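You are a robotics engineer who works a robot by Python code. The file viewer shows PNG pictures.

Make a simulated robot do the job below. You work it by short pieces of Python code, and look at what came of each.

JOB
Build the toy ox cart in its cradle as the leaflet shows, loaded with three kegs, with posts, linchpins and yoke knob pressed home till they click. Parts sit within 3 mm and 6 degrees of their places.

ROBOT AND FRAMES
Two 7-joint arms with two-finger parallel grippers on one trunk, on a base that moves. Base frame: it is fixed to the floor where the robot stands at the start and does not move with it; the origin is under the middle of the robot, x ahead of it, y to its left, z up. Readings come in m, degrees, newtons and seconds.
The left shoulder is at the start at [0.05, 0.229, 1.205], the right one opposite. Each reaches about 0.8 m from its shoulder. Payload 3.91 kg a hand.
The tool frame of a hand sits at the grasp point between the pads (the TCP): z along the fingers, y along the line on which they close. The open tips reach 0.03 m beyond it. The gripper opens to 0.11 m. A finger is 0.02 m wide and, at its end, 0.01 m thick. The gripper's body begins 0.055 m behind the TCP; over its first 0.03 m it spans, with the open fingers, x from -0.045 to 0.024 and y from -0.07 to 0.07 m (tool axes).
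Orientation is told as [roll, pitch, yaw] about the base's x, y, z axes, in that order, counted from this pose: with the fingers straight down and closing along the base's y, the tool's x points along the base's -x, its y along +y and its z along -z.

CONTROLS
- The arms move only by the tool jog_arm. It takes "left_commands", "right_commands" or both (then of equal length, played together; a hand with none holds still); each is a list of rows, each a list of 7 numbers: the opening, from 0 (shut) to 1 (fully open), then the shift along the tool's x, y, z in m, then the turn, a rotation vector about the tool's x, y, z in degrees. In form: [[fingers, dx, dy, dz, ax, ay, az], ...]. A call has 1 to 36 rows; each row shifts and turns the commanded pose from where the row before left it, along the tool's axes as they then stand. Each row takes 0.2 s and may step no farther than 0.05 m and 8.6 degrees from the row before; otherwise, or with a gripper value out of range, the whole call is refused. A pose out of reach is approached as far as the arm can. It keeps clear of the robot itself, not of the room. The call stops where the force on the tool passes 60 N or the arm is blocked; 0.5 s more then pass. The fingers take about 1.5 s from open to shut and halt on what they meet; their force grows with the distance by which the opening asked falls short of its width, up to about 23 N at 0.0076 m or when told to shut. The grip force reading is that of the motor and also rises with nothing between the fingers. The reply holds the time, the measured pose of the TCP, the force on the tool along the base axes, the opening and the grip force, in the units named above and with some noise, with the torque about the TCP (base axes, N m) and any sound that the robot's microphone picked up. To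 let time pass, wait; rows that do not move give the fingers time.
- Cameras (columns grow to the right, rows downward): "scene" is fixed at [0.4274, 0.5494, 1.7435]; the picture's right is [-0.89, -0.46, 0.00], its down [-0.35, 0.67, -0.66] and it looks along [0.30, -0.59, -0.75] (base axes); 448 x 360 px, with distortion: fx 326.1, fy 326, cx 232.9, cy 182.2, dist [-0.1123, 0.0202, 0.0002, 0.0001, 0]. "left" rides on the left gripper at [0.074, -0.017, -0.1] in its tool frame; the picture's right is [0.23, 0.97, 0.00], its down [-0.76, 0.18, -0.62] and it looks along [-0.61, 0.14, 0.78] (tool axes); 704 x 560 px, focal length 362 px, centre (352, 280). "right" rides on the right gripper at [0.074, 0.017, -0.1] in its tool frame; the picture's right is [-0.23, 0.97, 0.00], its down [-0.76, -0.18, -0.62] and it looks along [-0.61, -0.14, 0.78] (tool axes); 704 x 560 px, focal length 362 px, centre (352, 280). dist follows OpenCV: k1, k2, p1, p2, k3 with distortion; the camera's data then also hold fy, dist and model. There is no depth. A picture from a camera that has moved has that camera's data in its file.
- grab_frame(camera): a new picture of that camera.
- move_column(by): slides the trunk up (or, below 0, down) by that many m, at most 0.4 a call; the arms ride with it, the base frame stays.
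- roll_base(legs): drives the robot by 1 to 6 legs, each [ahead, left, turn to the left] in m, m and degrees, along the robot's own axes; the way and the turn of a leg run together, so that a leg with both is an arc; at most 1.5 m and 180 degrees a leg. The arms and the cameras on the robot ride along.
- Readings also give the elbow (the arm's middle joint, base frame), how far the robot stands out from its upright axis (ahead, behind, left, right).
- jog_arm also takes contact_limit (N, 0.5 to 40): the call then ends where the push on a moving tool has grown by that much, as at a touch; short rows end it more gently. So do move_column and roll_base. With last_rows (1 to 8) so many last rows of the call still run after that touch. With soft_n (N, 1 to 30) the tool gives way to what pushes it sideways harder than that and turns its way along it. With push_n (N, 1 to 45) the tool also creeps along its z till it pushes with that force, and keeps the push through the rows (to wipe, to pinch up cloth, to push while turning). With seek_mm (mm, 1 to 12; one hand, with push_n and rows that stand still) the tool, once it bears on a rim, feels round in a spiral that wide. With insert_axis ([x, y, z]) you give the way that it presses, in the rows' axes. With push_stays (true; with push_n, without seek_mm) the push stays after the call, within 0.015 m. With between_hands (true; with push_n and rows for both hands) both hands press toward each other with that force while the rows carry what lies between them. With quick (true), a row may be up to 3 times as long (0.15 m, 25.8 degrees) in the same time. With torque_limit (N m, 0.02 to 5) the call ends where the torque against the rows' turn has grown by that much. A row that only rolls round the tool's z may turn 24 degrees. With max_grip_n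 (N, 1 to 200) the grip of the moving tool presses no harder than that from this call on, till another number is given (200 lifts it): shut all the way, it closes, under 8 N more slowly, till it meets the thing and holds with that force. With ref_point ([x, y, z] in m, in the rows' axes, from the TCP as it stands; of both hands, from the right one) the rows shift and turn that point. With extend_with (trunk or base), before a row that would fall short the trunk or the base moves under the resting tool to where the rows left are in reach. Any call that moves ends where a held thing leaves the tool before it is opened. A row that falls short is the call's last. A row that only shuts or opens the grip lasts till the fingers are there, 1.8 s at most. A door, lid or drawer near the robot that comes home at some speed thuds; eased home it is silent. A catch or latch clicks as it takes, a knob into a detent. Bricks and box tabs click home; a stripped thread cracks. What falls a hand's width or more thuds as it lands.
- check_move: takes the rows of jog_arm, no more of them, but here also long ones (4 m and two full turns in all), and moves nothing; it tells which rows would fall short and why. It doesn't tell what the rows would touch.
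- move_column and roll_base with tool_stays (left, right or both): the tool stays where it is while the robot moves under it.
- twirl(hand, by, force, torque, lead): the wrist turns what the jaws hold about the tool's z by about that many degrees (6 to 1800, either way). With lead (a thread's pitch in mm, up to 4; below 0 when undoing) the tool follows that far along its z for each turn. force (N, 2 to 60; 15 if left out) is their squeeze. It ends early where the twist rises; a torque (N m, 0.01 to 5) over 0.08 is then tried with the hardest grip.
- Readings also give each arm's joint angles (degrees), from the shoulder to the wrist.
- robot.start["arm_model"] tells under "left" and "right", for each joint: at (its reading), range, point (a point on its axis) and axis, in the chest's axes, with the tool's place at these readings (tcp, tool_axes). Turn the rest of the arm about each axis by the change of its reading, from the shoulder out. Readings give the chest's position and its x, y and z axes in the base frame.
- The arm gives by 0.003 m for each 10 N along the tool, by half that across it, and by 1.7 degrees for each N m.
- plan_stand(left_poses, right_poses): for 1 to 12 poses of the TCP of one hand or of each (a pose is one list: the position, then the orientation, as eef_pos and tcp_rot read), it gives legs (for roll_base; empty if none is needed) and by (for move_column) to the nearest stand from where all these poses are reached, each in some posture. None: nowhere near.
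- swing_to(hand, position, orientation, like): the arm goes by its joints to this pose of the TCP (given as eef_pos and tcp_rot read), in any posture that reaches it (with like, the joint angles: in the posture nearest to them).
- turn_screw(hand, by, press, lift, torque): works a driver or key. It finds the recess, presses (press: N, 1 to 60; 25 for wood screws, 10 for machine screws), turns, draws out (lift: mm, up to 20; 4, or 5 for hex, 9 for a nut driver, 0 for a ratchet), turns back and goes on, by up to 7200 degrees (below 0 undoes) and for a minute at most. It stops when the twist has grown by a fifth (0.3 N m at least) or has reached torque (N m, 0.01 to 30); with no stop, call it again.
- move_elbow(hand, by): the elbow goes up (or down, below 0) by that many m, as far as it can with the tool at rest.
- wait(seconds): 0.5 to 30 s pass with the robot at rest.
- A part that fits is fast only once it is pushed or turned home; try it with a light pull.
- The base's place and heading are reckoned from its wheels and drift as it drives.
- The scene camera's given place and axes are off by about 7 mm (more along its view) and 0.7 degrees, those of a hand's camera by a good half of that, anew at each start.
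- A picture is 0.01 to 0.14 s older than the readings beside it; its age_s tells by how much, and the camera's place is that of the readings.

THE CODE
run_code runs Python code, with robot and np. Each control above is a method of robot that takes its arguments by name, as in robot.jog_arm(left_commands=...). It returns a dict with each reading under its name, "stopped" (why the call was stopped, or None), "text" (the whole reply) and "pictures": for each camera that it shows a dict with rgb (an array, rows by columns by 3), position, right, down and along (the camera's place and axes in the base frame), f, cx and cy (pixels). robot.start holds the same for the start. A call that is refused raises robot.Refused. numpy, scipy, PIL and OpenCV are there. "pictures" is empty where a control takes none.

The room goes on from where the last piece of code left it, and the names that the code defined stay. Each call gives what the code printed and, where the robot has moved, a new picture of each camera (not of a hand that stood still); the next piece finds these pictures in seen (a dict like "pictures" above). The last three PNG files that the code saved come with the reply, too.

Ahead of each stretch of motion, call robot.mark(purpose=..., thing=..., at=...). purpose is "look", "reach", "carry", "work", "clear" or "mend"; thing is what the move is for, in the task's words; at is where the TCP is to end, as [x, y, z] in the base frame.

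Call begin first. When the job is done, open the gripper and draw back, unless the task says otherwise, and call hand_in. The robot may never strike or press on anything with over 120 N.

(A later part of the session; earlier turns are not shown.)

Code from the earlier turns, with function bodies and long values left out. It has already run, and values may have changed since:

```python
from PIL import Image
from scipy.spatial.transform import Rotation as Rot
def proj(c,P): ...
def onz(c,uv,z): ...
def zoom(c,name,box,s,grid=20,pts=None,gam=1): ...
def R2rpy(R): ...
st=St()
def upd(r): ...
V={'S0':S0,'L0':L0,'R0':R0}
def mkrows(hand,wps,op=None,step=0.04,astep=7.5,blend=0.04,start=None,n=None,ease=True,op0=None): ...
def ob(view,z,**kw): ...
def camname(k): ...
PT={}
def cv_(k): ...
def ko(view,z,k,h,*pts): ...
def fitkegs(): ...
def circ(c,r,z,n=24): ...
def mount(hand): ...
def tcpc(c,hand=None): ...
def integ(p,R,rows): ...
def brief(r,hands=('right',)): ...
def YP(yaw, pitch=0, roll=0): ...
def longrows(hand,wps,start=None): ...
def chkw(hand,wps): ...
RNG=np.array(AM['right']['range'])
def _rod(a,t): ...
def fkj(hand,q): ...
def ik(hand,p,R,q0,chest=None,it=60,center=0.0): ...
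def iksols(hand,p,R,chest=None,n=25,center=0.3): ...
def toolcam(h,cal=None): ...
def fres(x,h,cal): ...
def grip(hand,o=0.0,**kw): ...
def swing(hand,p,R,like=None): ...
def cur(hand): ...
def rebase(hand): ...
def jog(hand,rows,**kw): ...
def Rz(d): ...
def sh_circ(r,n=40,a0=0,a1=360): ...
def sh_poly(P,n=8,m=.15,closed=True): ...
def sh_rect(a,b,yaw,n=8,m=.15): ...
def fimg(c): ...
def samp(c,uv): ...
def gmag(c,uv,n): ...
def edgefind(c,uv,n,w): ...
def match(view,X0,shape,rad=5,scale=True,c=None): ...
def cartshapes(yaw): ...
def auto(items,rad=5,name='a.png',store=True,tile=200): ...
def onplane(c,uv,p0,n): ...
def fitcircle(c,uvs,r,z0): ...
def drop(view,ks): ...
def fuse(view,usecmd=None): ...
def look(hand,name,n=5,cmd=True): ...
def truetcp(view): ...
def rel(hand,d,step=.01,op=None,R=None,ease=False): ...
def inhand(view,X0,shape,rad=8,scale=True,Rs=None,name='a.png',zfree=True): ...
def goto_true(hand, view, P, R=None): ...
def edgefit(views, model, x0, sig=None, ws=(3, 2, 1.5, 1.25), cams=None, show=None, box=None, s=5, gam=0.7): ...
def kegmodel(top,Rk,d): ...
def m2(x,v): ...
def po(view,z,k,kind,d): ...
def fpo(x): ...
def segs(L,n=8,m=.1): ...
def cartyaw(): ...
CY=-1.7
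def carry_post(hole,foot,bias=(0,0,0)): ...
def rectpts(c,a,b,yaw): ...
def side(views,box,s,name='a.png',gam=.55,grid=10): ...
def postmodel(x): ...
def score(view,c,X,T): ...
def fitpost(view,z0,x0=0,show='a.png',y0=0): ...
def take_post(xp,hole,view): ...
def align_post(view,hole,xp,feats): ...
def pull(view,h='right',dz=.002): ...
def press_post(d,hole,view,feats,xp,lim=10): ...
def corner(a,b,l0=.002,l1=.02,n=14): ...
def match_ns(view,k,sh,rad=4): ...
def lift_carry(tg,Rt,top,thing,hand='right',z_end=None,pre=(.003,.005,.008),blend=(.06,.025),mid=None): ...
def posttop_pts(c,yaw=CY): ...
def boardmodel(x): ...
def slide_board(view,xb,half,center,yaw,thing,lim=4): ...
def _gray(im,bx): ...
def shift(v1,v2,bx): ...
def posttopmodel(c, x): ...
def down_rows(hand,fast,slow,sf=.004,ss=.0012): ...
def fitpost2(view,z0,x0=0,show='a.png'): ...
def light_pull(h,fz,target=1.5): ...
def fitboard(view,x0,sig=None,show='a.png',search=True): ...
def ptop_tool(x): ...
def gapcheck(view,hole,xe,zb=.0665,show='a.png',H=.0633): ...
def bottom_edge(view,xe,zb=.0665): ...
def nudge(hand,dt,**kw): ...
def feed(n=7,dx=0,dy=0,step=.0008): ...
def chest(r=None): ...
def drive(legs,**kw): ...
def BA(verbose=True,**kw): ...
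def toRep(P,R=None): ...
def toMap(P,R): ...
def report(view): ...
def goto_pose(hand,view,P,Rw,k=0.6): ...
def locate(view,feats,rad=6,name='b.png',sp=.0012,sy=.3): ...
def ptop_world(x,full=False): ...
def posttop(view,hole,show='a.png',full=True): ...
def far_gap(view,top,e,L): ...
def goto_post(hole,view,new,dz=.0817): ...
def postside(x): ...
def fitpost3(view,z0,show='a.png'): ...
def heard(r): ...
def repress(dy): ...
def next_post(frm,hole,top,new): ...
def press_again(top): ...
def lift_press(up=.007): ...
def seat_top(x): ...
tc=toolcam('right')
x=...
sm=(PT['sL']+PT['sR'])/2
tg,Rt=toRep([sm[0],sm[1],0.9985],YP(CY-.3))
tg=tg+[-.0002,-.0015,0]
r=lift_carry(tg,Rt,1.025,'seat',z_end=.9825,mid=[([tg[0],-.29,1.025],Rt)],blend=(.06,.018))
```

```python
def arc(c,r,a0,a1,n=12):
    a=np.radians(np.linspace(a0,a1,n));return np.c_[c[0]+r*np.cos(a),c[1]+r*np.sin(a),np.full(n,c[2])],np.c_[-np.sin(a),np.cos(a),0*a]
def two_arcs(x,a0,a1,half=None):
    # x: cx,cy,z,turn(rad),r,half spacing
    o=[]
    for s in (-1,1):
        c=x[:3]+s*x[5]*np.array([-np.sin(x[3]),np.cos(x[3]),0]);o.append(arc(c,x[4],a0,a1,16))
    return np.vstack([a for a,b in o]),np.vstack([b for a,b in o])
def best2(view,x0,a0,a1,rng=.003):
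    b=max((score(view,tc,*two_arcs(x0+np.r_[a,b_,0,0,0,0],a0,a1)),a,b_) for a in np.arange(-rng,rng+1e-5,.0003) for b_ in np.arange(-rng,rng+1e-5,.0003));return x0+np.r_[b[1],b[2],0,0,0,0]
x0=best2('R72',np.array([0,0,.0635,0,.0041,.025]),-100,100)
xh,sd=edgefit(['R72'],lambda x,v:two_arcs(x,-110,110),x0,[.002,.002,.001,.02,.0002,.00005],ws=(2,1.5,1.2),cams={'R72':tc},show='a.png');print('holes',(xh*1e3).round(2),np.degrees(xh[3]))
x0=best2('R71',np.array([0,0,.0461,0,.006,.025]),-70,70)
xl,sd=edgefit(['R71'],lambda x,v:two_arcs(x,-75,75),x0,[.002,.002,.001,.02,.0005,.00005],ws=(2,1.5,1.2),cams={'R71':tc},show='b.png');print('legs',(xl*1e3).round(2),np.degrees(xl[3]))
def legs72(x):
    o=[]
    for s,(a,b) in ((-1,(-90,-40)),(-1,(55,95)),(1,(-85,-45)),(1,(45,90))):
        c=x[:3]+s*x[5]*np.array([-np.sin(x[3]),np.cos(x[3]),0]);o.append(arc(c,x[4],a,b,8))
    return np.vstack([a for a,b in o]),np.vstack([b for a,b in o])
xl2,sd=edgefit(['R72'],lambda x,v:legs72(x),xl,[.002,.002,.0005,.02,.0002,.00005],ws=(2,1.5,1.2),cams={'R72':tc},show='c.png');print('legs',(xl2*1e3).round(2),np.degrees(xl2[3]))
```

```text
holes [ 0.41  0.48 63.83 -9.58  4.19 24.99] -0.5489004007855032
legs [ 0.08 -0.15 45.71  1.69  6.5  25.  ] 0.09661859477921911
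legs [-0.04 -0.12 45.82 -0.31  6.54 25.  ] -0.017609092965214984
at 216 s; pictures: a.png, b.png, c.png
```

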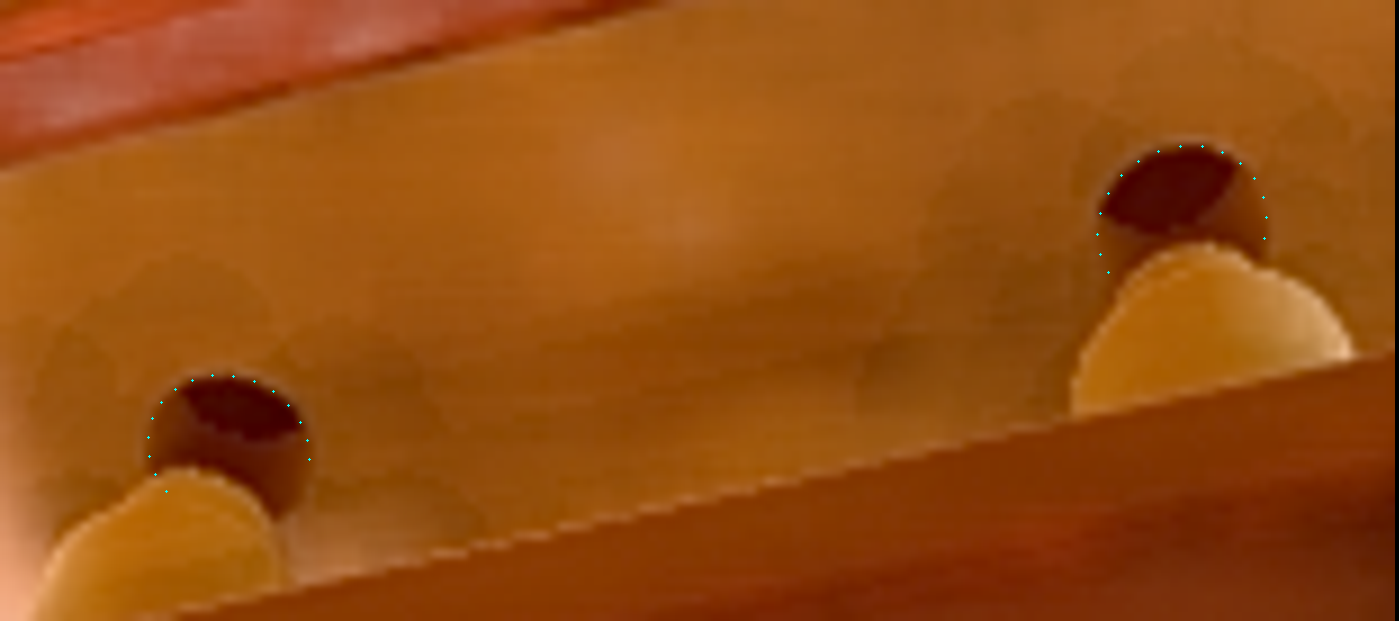

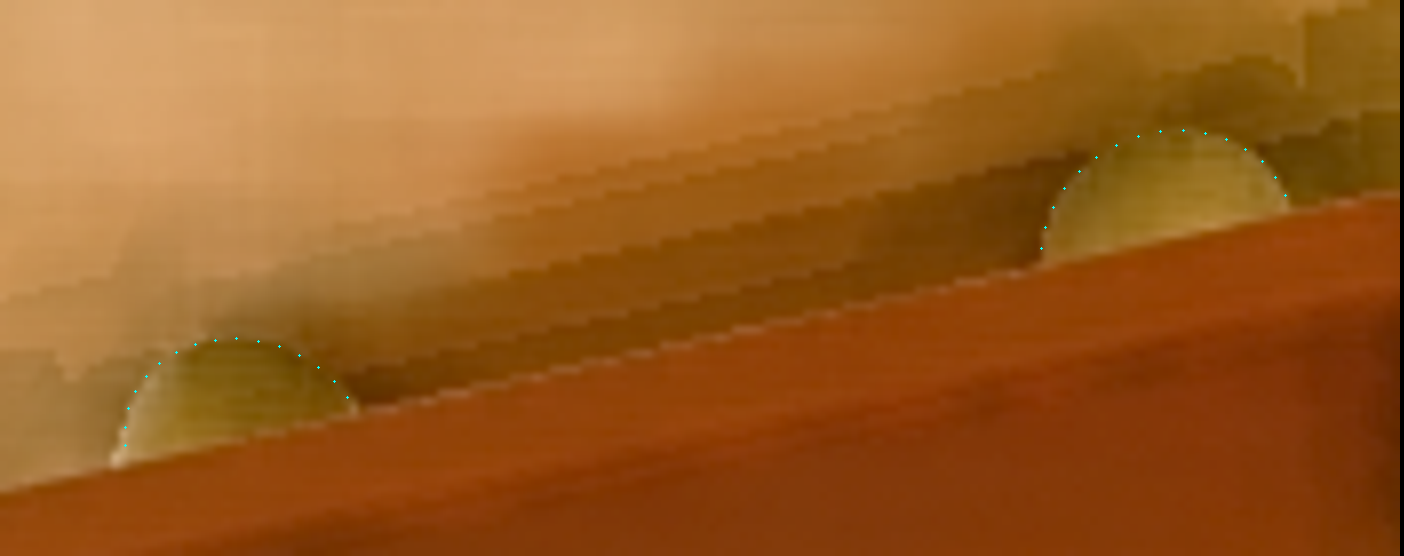

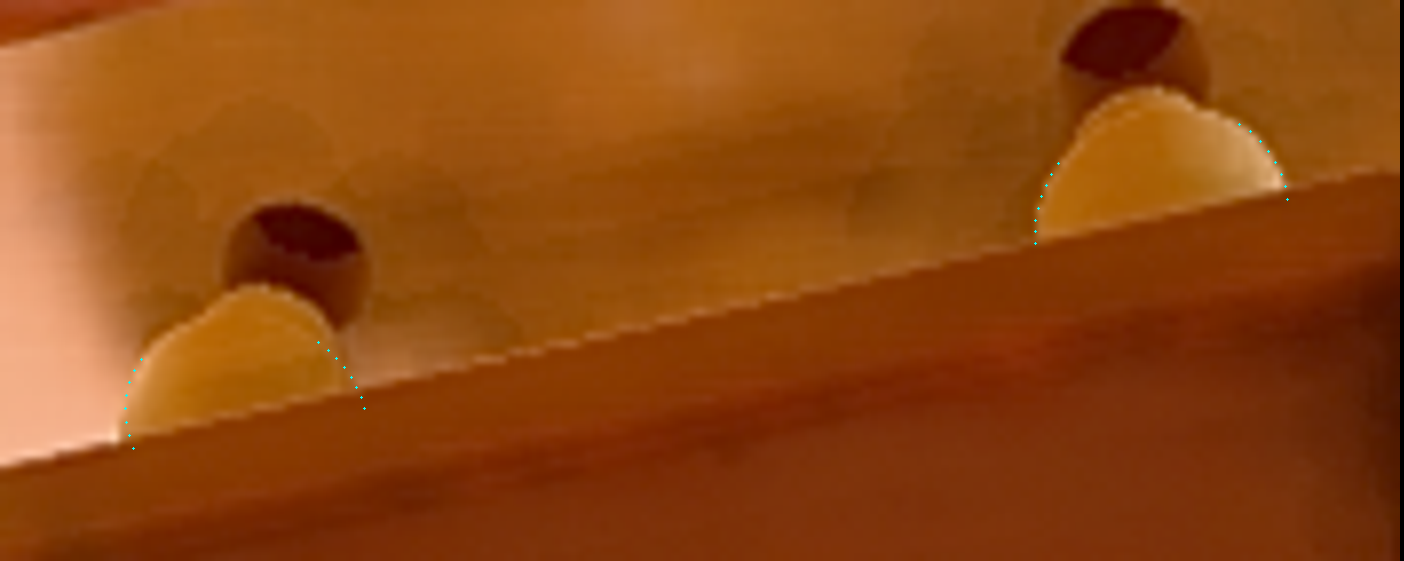

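```python
robot.mark(purpose='carry',thing='seat',at=[0.7545,-0.1447,0.982])
o=st.open['right']
rows=[[o,.0004,.0006,.003,0,0,-.5],[o,0,0,.003,0,0,0]]+[[o,0,0,.0015,0,0,0]]*3+[[o,0,0,.002,0,0,0]]*3+[[o,0,0,.0012,0,0,0]]*2+[[o,0,0,0,0,0,0]]*2
r=jog('right',rows,contact_limit=4);brief(r);print(heard(r));look('right','R73');zoom(V['R73'],'a.png',(220,130,500,310),5,20,gam=.6)
```

```text
t=219.0 stopped=None err=[ 0.5 -0.2  2.6] [ 0.3 -0.  -0.2]
 right p=[0.7542, -0.1441, 0.9836] rot=[0.3, 0.0, -1.5] F=[-1.0, -0.7, 2.1] T=[-0.03, 0.01, 0.03] w=0.071 g=23.6 q=[96.0, 13.0, -103.0, 95.2, -85.1, 77.5, -97.2]
 | left_mean force: [0.13, 0.12, -0.16]
 | right_mean force: [-0.01, -0.64, 2.81]
 | right joints allow a turn about the tool's z of: [270.0, -70.0] chest [0.3343, -0.1538, 1.206]
at 219 s; pictures: scene, right, a.png
```

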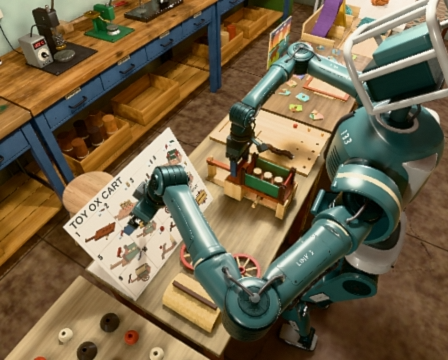

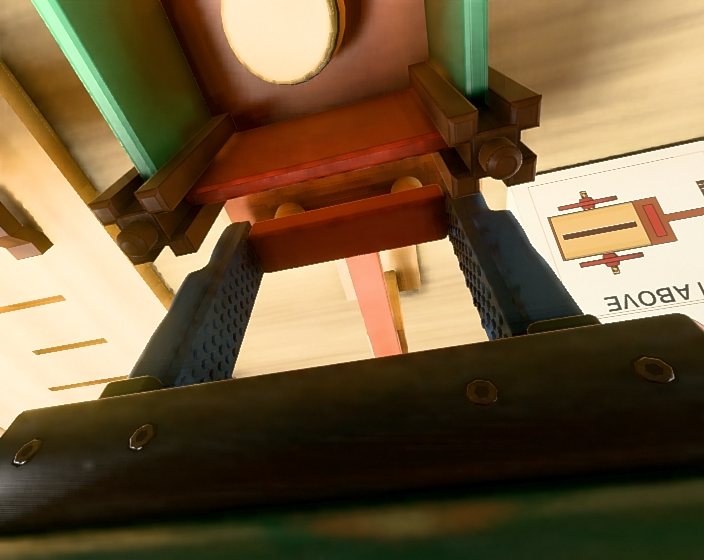

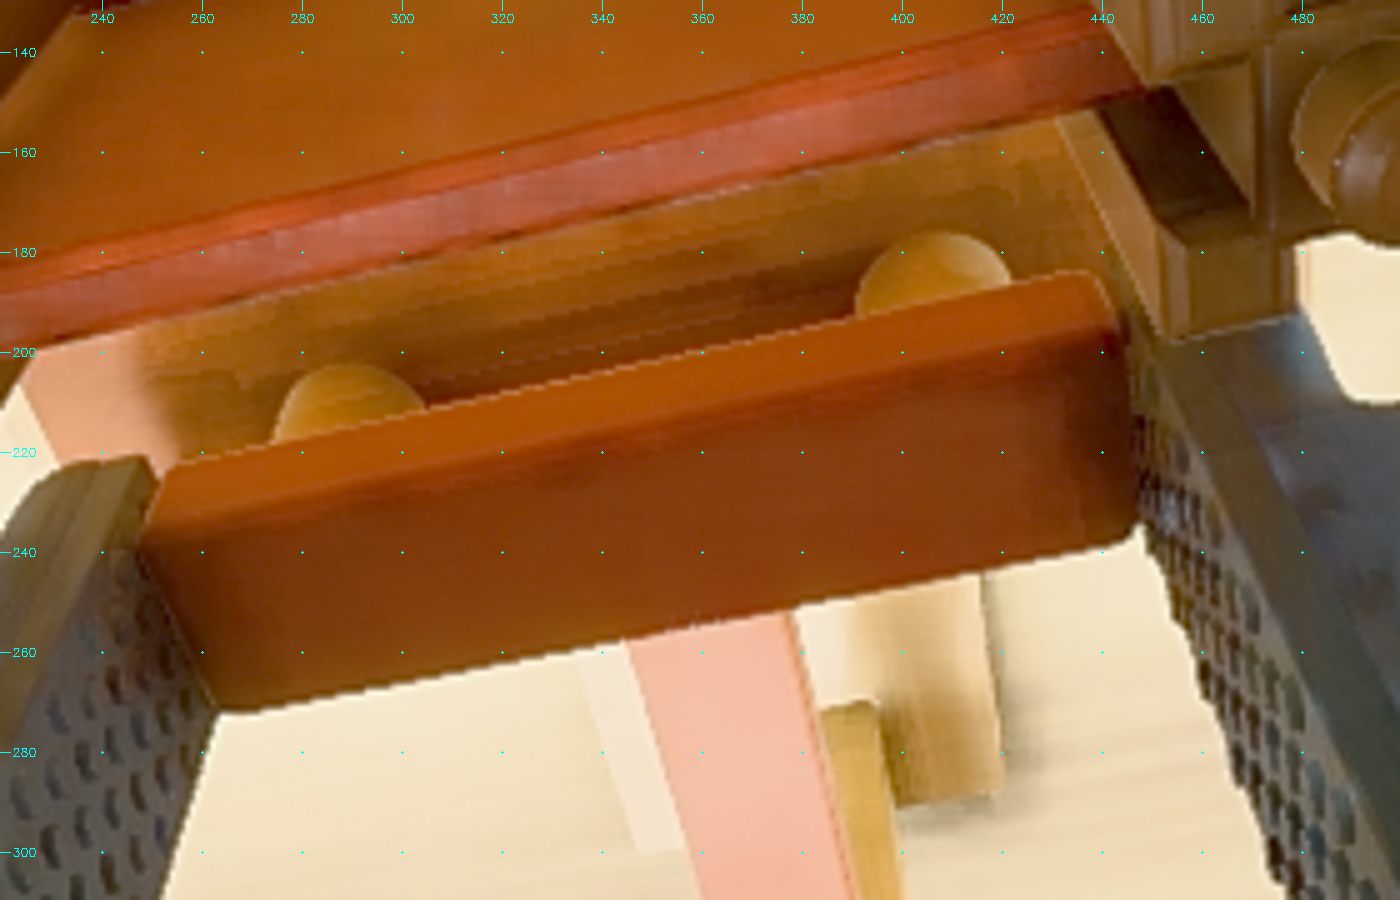

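```python
am=robot.start['arm_model']
for h in ('left','right'):
    print(h,[ (j['range']) for j in am[h]['joints']] if 'joints' in am[h] else am[h].keys())
print(st.last['text'])
for k in V:
    try:
        u=proj(cv_(k),PT['roofF'])
        if 0<u[0]<704 and 0<u[1]<400: print(k,np.round(u),np.round(V[k]['position'],3))
    except Exception as e: pass
Image.fromarray(np.hstack([V['L0']['rgb'],V['L1']['rgb']])).save('c.png')
```

```text
left dict_keys(['at', 'range', 'point', 'axis', 'slides', 'tcp', 'tool_axes'])
right dict_keys(['at', 'range', 'point', 'axis', 'slides', 'tcp', 'tool_axes'])
time: 219.0
left_eef_pos: [0.8441, 0.222, 1.0899]
left_tcp_rot: [0.2, -32.1, 4.0]
left_ft_force: [-0.4, 0.1, -0.5]
left_mean force: [0.13, 0.12, -0.16]
left_ft_torque: [0.01, -0.01, 0.02]
left_gripper_width: 0.1098
left_finger_force: 0.2
left_joint angles: [103.7, 73.6, -97.7, 108.5, -105.6, 69.4, -138.2]
left_elbow: [0.4821, 0.372, 1.232]
right_eef_pos: [0.7542, -0.1441, 0.9836]
right_tcp_rot: [0.3, 0.0, -1.5]
right_ft_force: [-1.0, -0.7, 2.1]
right_mean force: [-0.01, -0.64, 2.81]
right_ft_torque: [-0.03, 0.01, 0.03]
right_gripper_width: 0.071
right_finger_force: 23.6
right_joint angles: [96.0, 13.0, -103.0, 95.2, -85.1, 77.5, -97.2]
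right_elbow: [0.6911, -0.4355, 1.2347]
right joints allow a turn about the tool's z of: [270.0, -70.0]
trunk travel left (down, up): [-0.425, 0.078]
robot x, y, heading: [0.333, -0.1553, 0.2]
stands out: [0.54, 0.295, 0.584, 0.337]
chest position: [0.3343, -0.1538, 1.206]
chest axes: [[1.0, 0.0046, 0.0002], [-0.0046, 1.0, 0.0001], [-0.0002, -0.0001, 1.0]]
S0 [172. 284.] [0.427 0.549 1.744]
L0 [478. 329.] [ 0.343 -0.019  1.329]
L1 [650. 233.] [ 0.576 -0.171  1.328]
at 219 s; pictures: c.png
```

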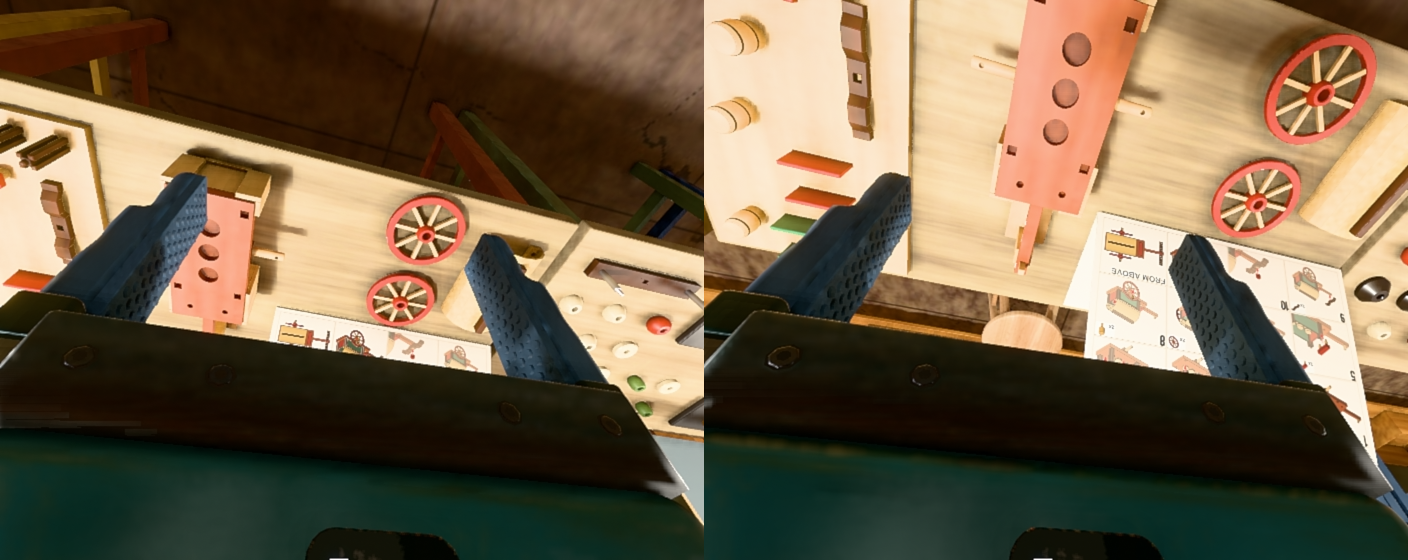

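```python
print(RNG)
def zi(v,box,s,gam=.8,rot=False):
    zoom(V[v],'tmp.png',box,s,0 if rot else 20,gam=gam);im=np.array(Image.open('tmp.png'));return im[::-1,::-1] if rot else im
def hs(ims,name):
    H=max(i.shape[0] for i in ims);Image.fromarray(np.hstack([np.pad(i,((0,H-i.shape[0]),(0,4),(0,0))) for i in ims])).save(name)
import os
sc_=robot.grab_frame(camera='scene');V['S2']=sc_['pictures']['scene'] if 'pictures' in sc_ else sc_
ims=[zi('L1',(580,80,704,260),4),zi('L0',(430,220,560,340),5)];i2=[zi('S2',(150,235,270,345),6),zi('S0',(150,235,270,345),6)];i3=[zi('L3',(220,110,350,240),6,1.3,True),zi('L3',(100,0,230,130),5,1.3,True)]
hs(ims,'a.png');hs(i2,'b.png');hs(i3,'c.png')
```

```text
[[ -66.  170.]
 [ -23.  147.]
 [-147.  147.]
 [   2.  144.]
 [-164.  164.]
 [-115.  115.]
 [-172.  172.]]
at 219 s; pictures: a.png, b.png, c.png
```

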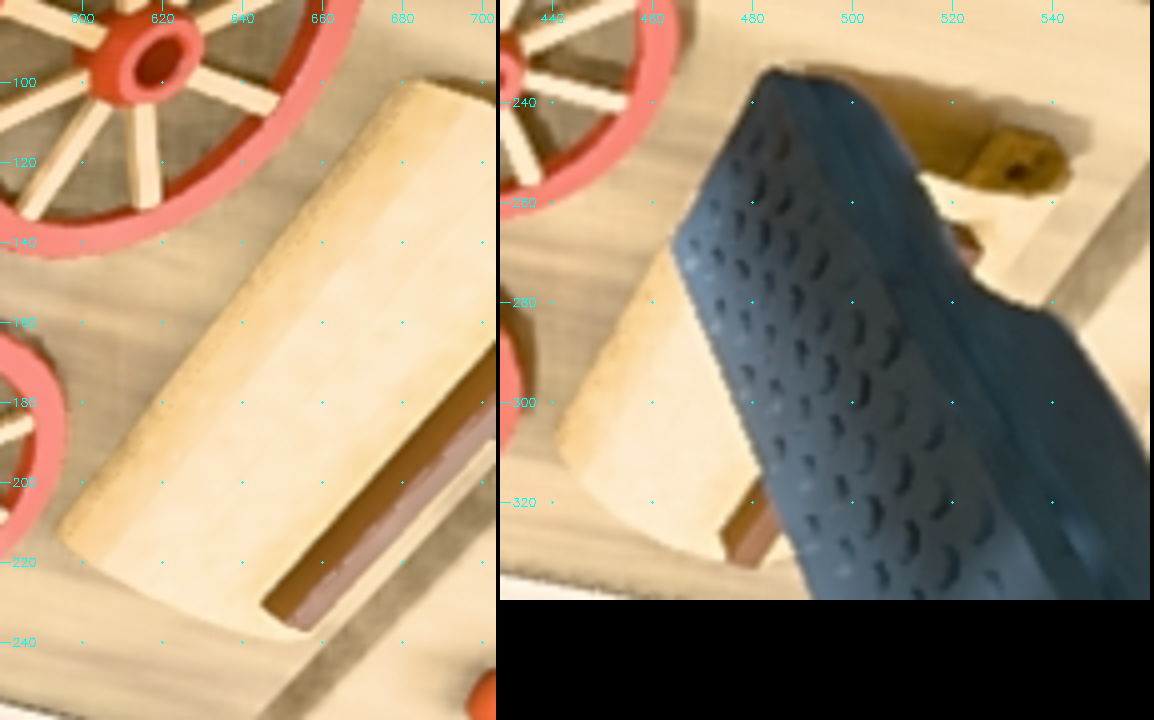

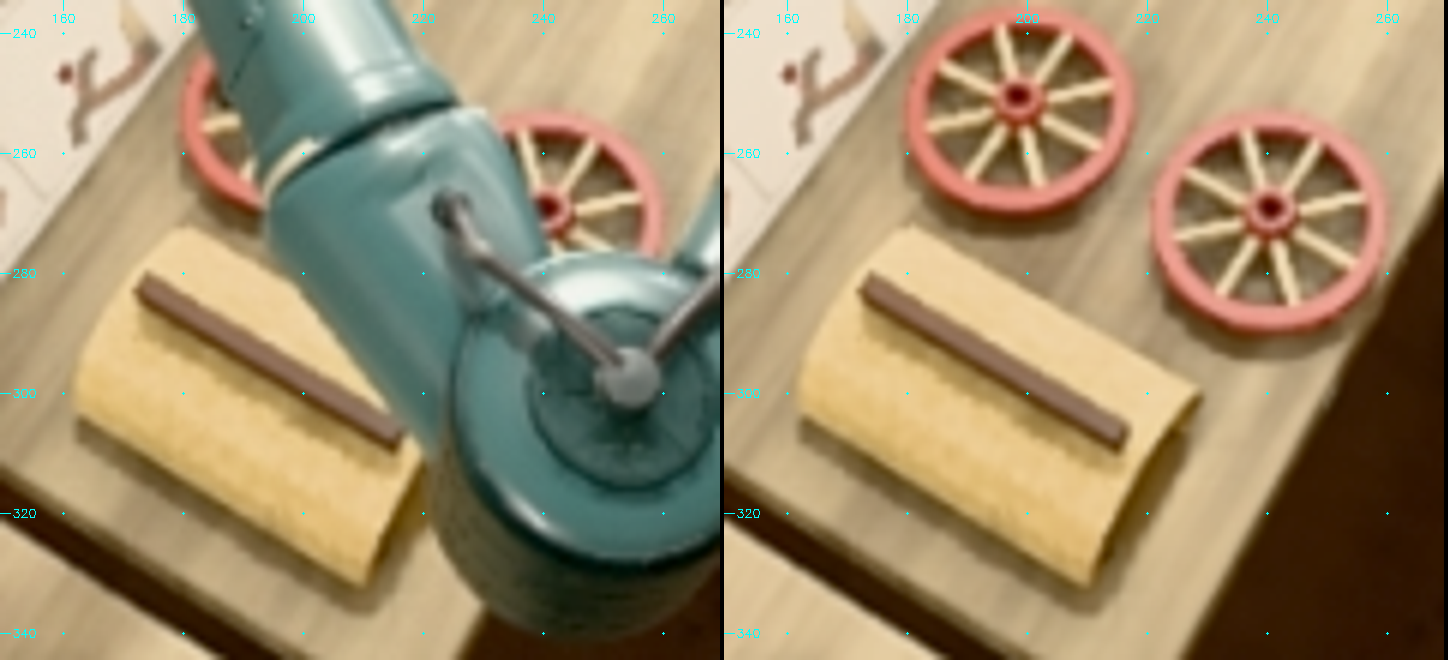

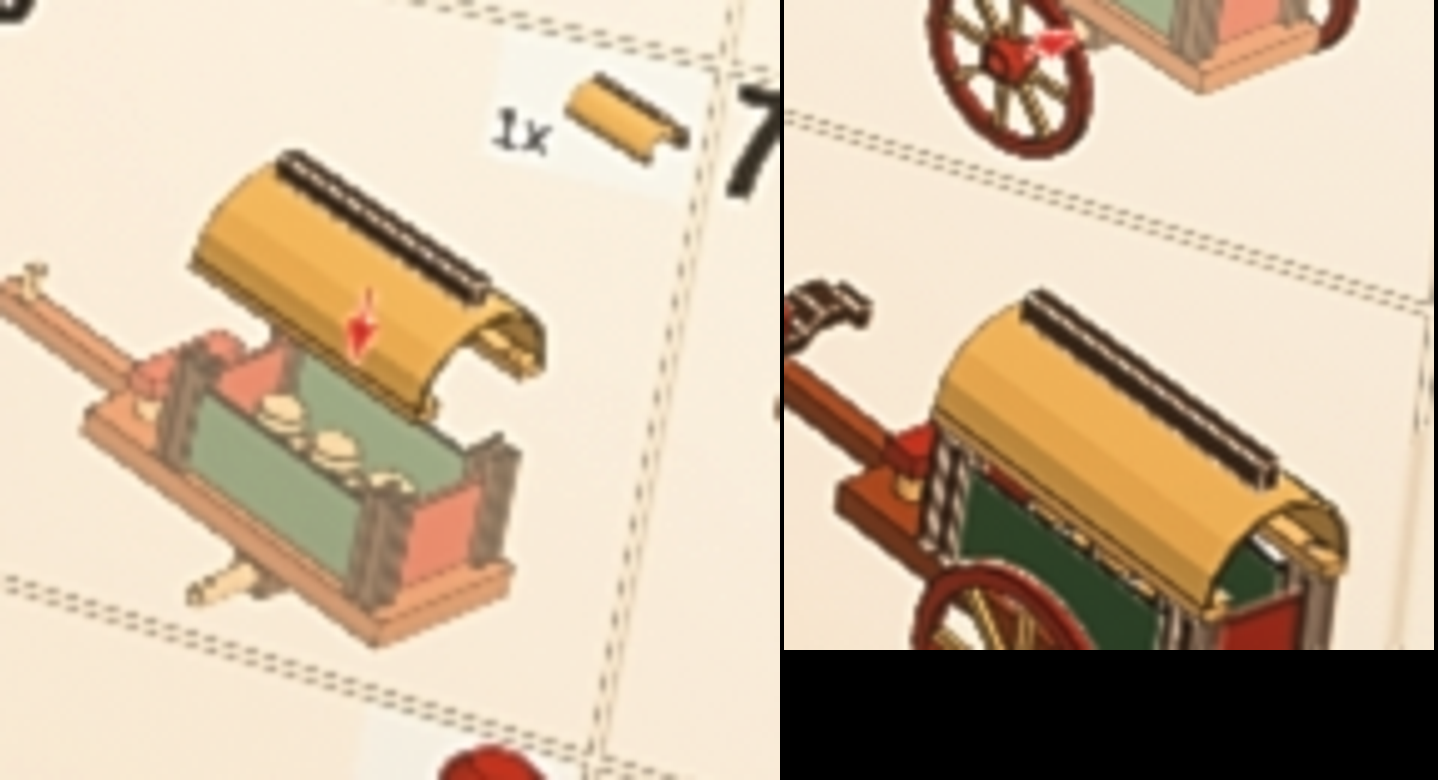

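```python
def axes(x,z):
    x=np.array(x,float);z=np.array(z,float);return np.c_[x,np.cross(z,x),z]
RmL=axes([1,0,0],[0,-1,0]);RmR=axes([1,0,0],[0,1,0])
qR=st.last['right_joint angles'];qL=st.last['left_joint angles']
def tryik(h,p,R,ch,q0,label):
    q,e,pts=ik(h,p,R,q0,ch,120,.15);print('  %-12s e=%.3f'%(label,e),q.round(0),'elbow',pts[3].round(2));return q
for ch in ([.334,-.154,1.206],[.30,-.04,1.206],[.28,.07,1.206]):
    print(ch)
    q=tryik('left',[.667,.29,.92],YP(-2),ch,qL,'roof pick');q=tryik('left',[.652,-.142,1.065],YP(-2),ch,q,'roof put')
    q0=np.array(qL)+[0,0,0,0,0,0,170];q=tryik('left',[.595,.10,.887],YP(180),ch,q0,'w1 pickL');q=tryik('left',[.651,-.05,.966],RmL,ch,q,'mount L')
    q0=np.array(qR)+[0,0,0,0,0,0,90];q=tryik('right',[.595,.10,.887],YP(-90),ch,q0,'w1 pickR');q=tryik('right',[.7345,.104,.887],YP(-90),ch,q0,'w2 pickR');q=tryik('right',[.647,-.23,.966],RmR,ch,q0,'mount R')
    q=tryik('right',[.6515,-.044,.955],YP(-90,-25),ch,q0,'pin L');q=tryik('right',[.6465,-.236,.955],YP(90,-25),ch,q0+[0,0,0,0,0,0,90],'pin R');q=tryik('right',[.864,-.146,.96],YP(-90),ch,q0,'yoke')
# yoke height
hs([zi('R70',(490,105,600,250),5),zi('R71',(510,125,620,310),4.5),zi('R73',(0,190,80,280),5)],'a.png')
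```

```text
[0.334, -0.154, 1.206]
  roof pick    e=0.000 [  63.   91.  -82.  113.  -97.   73. -159.] elbow [0.4  0.39 1.2 ]
  roof put     e=0.000 [108.  19. -97. 118. -75.  81. -85.] elbow [0.67 0.16 1.3 ]
  w1 pickL     e=0.000 [  58.   73.  -89.  140. -119.   78.   69.] elbow [0.48 0.37 1.15]
  mount L      e=0.000 [ 30.  65. -68. 114. -14.  43. -30.] elbow [0.46 0.35 1.08]
  w1 pickR     e=0.115 [  65.  -23.  -95.   65. -113.   88.    8.] elbow [ 0.63 -0.24  1.09]
  w2 pickR     e=0.168 [  71.  -23.  -93.   38. -106.   83.  -17.] elbow [ 0.65 -0.24  1.12]
  mount R      e=0.000 [ 29.  61. -67. 116. -18.  38. -27.] elbow [ 0.47 -0.64  1.06]
  pin L        e=0.000 [  93.  -22. -108.   77.  -80.   97.    6.] elbow [ 0.67 -0.25  1.21]
  pin R        e=0.000 [  55.   49.  -70.  133. -107.   75.  168.] elbow [ 0.57 -0.6   1.09]
  yoke         e=0.000 [ 88.   5. -99.  64. -87.  81. -31.] elbow [ 0.69 -0.39  1.19]
[0.3, -0.04, 1.206]
  roof pick    e=0.000 [  73.   75.  -90.  119. -102.   78. -137.] elbow [0.45 0.48 1.18]
  roof put     e=0.000 [107.  -2. -97.  93. -74.  82. -89.] elbow [0.65 0.16 1.29]
  w1 pickL     e=0.000 [  72.   45. -101.  131. -115.   81.   89.] elbow [0.57 0.39 1.13]
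  mount L      e=0.000 [ 27.  41. -60. 109. -42.  34.  -4.] elbow [0.47 0.38 0.99]
  w1 pickR     e=0.000 [  78.  -11. -103.   90. -102.   79.   13.] elbow [ 0.64 -0.19  1.14]
  w2 pickR     e=0.000 [ 77. -14. -99.  59. -98.  79. -15.] elbow [ 0.64 -0.17  1.14]
  mount R      e=0.000 [ 36.  71. -72. 103.  -7.  59. -33.] elbow [ 0.42 -0.56  1.11]
  pin L        e=0.000 [  99.   -2. -113.   96.  -81.   91.    5.] elbow [ 0.66 -0.24  1.25]
  pin R        e=0.000 [ 71.  70. -85. 126. -88.  63. 142.] elbow [ 0.47 -0.55  1.17]
  yoke         e=0.000 [ 88.  19. -98.  67. -88.  81. -42.] elbow [ 0.65 -0.35  1.19]
[0.28, 0.07, 1.206]
  roof pick    e=0.000 [  80.   56.  -97.  118. -102.   79. -119.] elbow [0.52 0.54 1.17]
  roof put     e=0.015 [102. -23. -94.  60. -75.  87. -99.] elbow [0.6  0.16 1.26]
  w1 pickL     e=0.000 [  79.   21. -104.  116. -108.   79.   99.] elbow [0.62 0.39 1.14]
  mount L      e=0.000 [ 33.  22. -64.  98. -57.  29.   7.] elbow [0.5  0.4  0.96]
  w1 pickR     e=0.000 [  81.    9. -106.  108. -104.   76.   12.] elbow [ 0.63 -0.19  1.15]
  w2 pickR     e=0.000 [  80.    6. -101.   78.  -97.   77.  -16.] elbow [ 0.64 -0.17  1.15]
  mount R      e=0.000 [ 41.  75. -75.  85.  -4.  80. -34.] elbow [ 0.4  -0.45  1.13]
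  pin L        e=0.000 [ 100.   18. -116.  110.  -88.   90.   -1.] elbow [ 0.63 -0.24  1.25]
  pin R        e=0.000 [ 70.  82. -84. 115. -76.  66. 117.] elbow [ 0.39 -0.46  1.19]
  yoke         e=0.000 [ 88.  30. -97.  65. -88.  82. -56.] elbow [ 0.61 -0.3   1.19]
at 219 s; pictures: tmp.png, a.png
```

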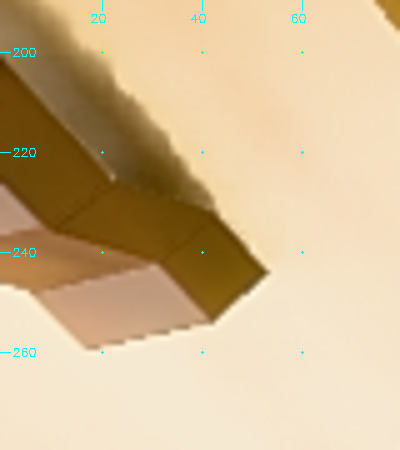

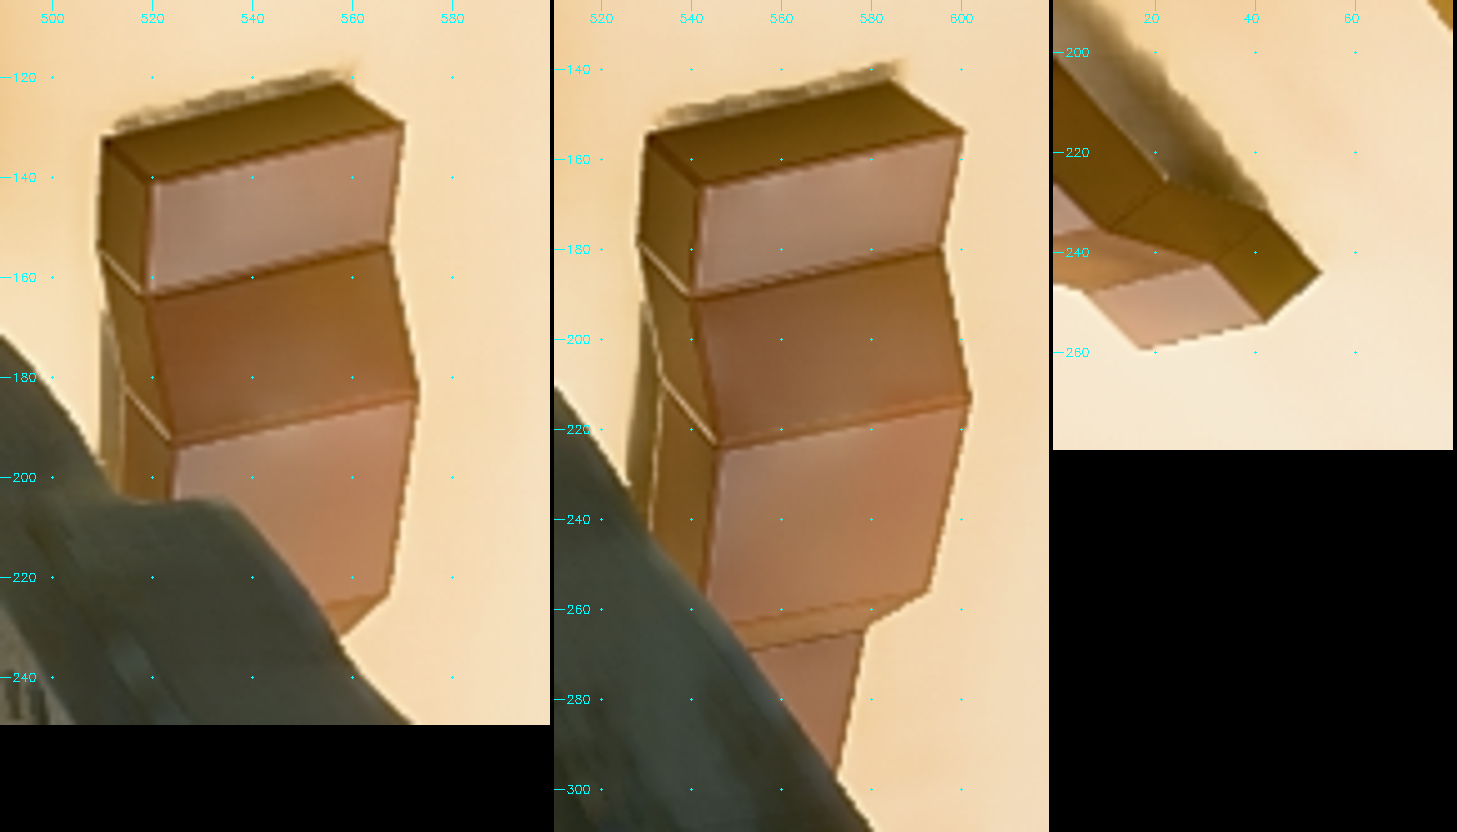

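```python
c=cv_('S0');a=onz(c,(173.5,281.8),.901);b=onz(c,(215.3,306.8),.901);print(a,b,np.linalg.norm(a-b),PT['roofF'])
for uv in ((181,272),(228.7,300),(210,332),(162,304)): print(onz(c,uv,.862))
c=cv_('L1');
for uv in ((595,214),(683,99.5)): print('L1',onz(c,uv,.856))
def jog2(rl,rr,**kw):
    n=max(len(rl),len(rr));rl=rl+[[rl[-1][0],0,0,0,0,0,0]]*(n-len(rl));rr=rr+[[rr[-1][0],0,0,0,0,0,0]]*(n-len(rr))
    r=upd(robot.jog_arm(left_commands=rl,right_commands=rr,**kw))
    for h,rows in (('left',rl),('right',rr)):
        st.open[h]=rows[-1][0];tgt=integ(*st.cmd[h],rows);p,R=rebase(h);st.err=(p-tgt[0],np.degrees(Rot.from_matrix(R@tgt[1].T).as_rotvec()))
        if not(r['stopped'] or np.linalg.norm(st.err[0])>0.005): st.cmd[h]=tgt
        else: print(h,'rebased',st.err)
    return r
p,R=cur('right');WR=[([p[0],p[1],1.06],R),([.735,-.27,1.075],YP(-2,0,10)),([.62,-.33,1.07],YP(-2,0,25))];chkw('right',WR)
WL=[([.70,.285,1.04],YP(-2,-6)),([.658,.296,.965],YP(-2))];chkw('left',WL)
print(YP(-2,0,25))
```

```text
[0.7344 0.2856 0.901 ] [0.5991 0.292  0.901 ] 0.13536757835091878 [0.7353 0.2937 0.9009]
[0.7465 0.2373 0.862 ]
[0.5839 0.2457 0.862 ]
[0.5861 0.3456 0.862 ]
[0.7398 0.3433 0.862 ]
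L1 [0.742  0.2393 0.856 ]
L1 [0.5829 0.2449 0.856 ]
every row is in reach
every row is in reach
[[-0.9994  0.0316  0.0147]
 [ 0.0349  0.9058  0.4224]
 [ 0.      0.4226 -0.9063]]
at 219 s; pictures: scene
```

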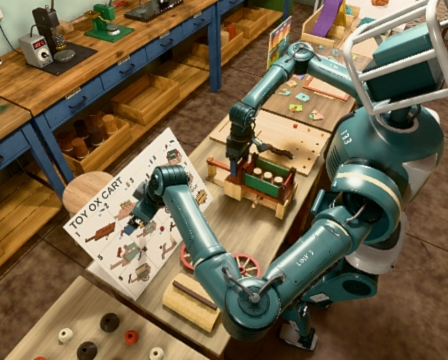

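```python
p,R=cur('right');robot.mark(purpose='clear',thing='seat',at=[.62,-.33,1.07])
r=grip('right',0.76);print('open',heard(r))
tg,Rt=toRep([.653,.2945,.957],YP(-2));print(tg)
WL=[([.70,.285,1.04],YP(-2,-6)),(tg,Rt)]
rl=mkrows('left',WL,op=lambda u:float(np.interp(u,[0,1.5],[1,.32])),blend=.06,n=11)
rr=mkrows('right',WR,op=lambda u:float(np.interp(u,[1,2.5],[.76,.9])),blend=[.03,.05],n=11)
robot.mark(purpose='reach',thing='roof',at=list(tg))
r=jog2(rl,rr);brief(r,['left','right']);print(heard(r));look('left','L5');look('right','R74');
```

```text
open 
[0.6542 0.2957 0.957 ]
t=222.4 stopped=None err=[-0.8 -0.4  1.1] [ 0.1 -0.4 -0.2]
 left p=[0.6547, 0.2945, 0.9547] rot=[-0.1, -0.1, -2.0] F=[0.5, -0.1, 0.0] T=[-0.01, 0.0, 0.01] w=0.0356 g=0.0 q=[91.6, 95.2, -103.1, 116.8, -95.3, 79.6, -160.1]
 right p=[0.6185, -0.3306, 1.071] rot=[25.0, -0.5, -2.0] F=[-0.2, 0.4, -0.2] T=[0.01, 0.02, -0.02] w=0.0986 g=0.1 q=[99.8, 76.2, -90.4, 142.5, -72.4, 70.2, -112.4]
 | left joints allow a turn about the tool's z of: [10.0, -330.0]
 | right joints allow a turn about the tool's z of: [280.0, -60.0] chest [0.334, -0.1536, 1.205]
at 222 s; pictures: scene, right, left
```

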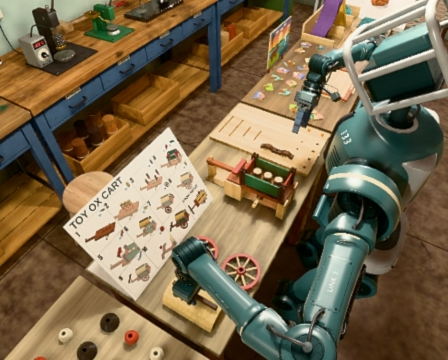

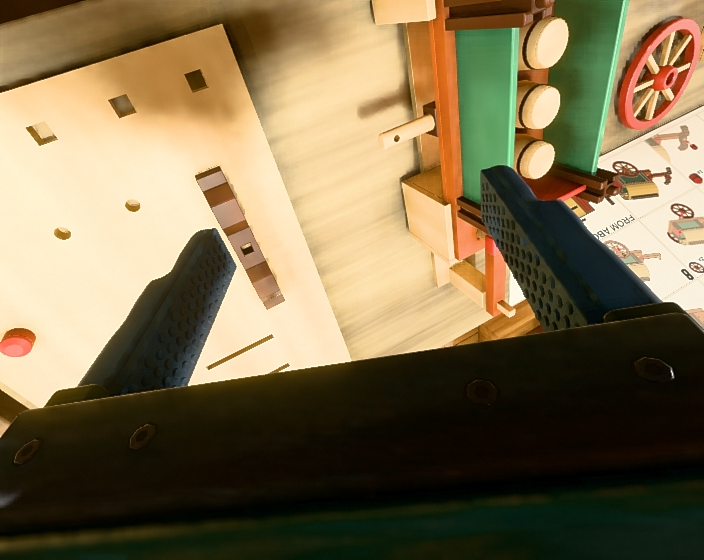

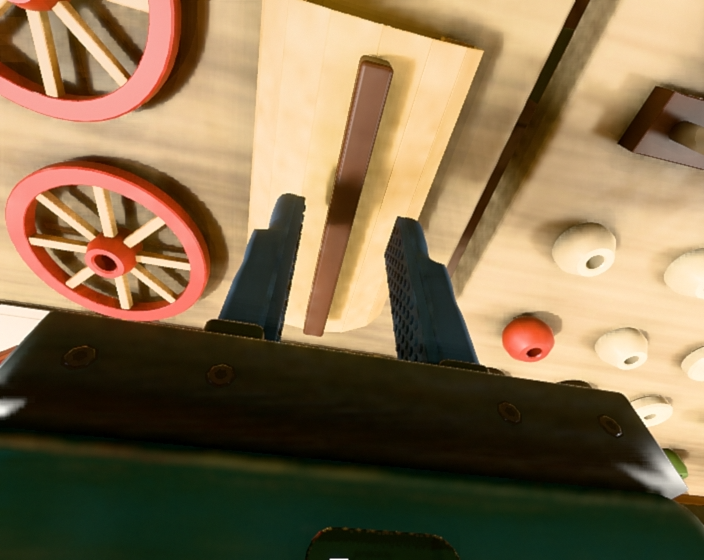

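```python
hs([zi('L5',(240,0,500,130),4),zi('L5',(270,290,400,345),4)],'a.png');zoom(V['L5'],'b.png',(0,140,230,330),5,20);zoom(V['R74'],'c.png',(360,0,704,330),2.6,20,gam=.7)
print(truetcp('L5')[0],R2rpy(truetcp('L5')[1]))
```

```text
[0.6532 0.2932 0.9565] [-0.1604 -0.0928 -2.1812]
at 222 s; pictures: a.png, b.png, c.png
```

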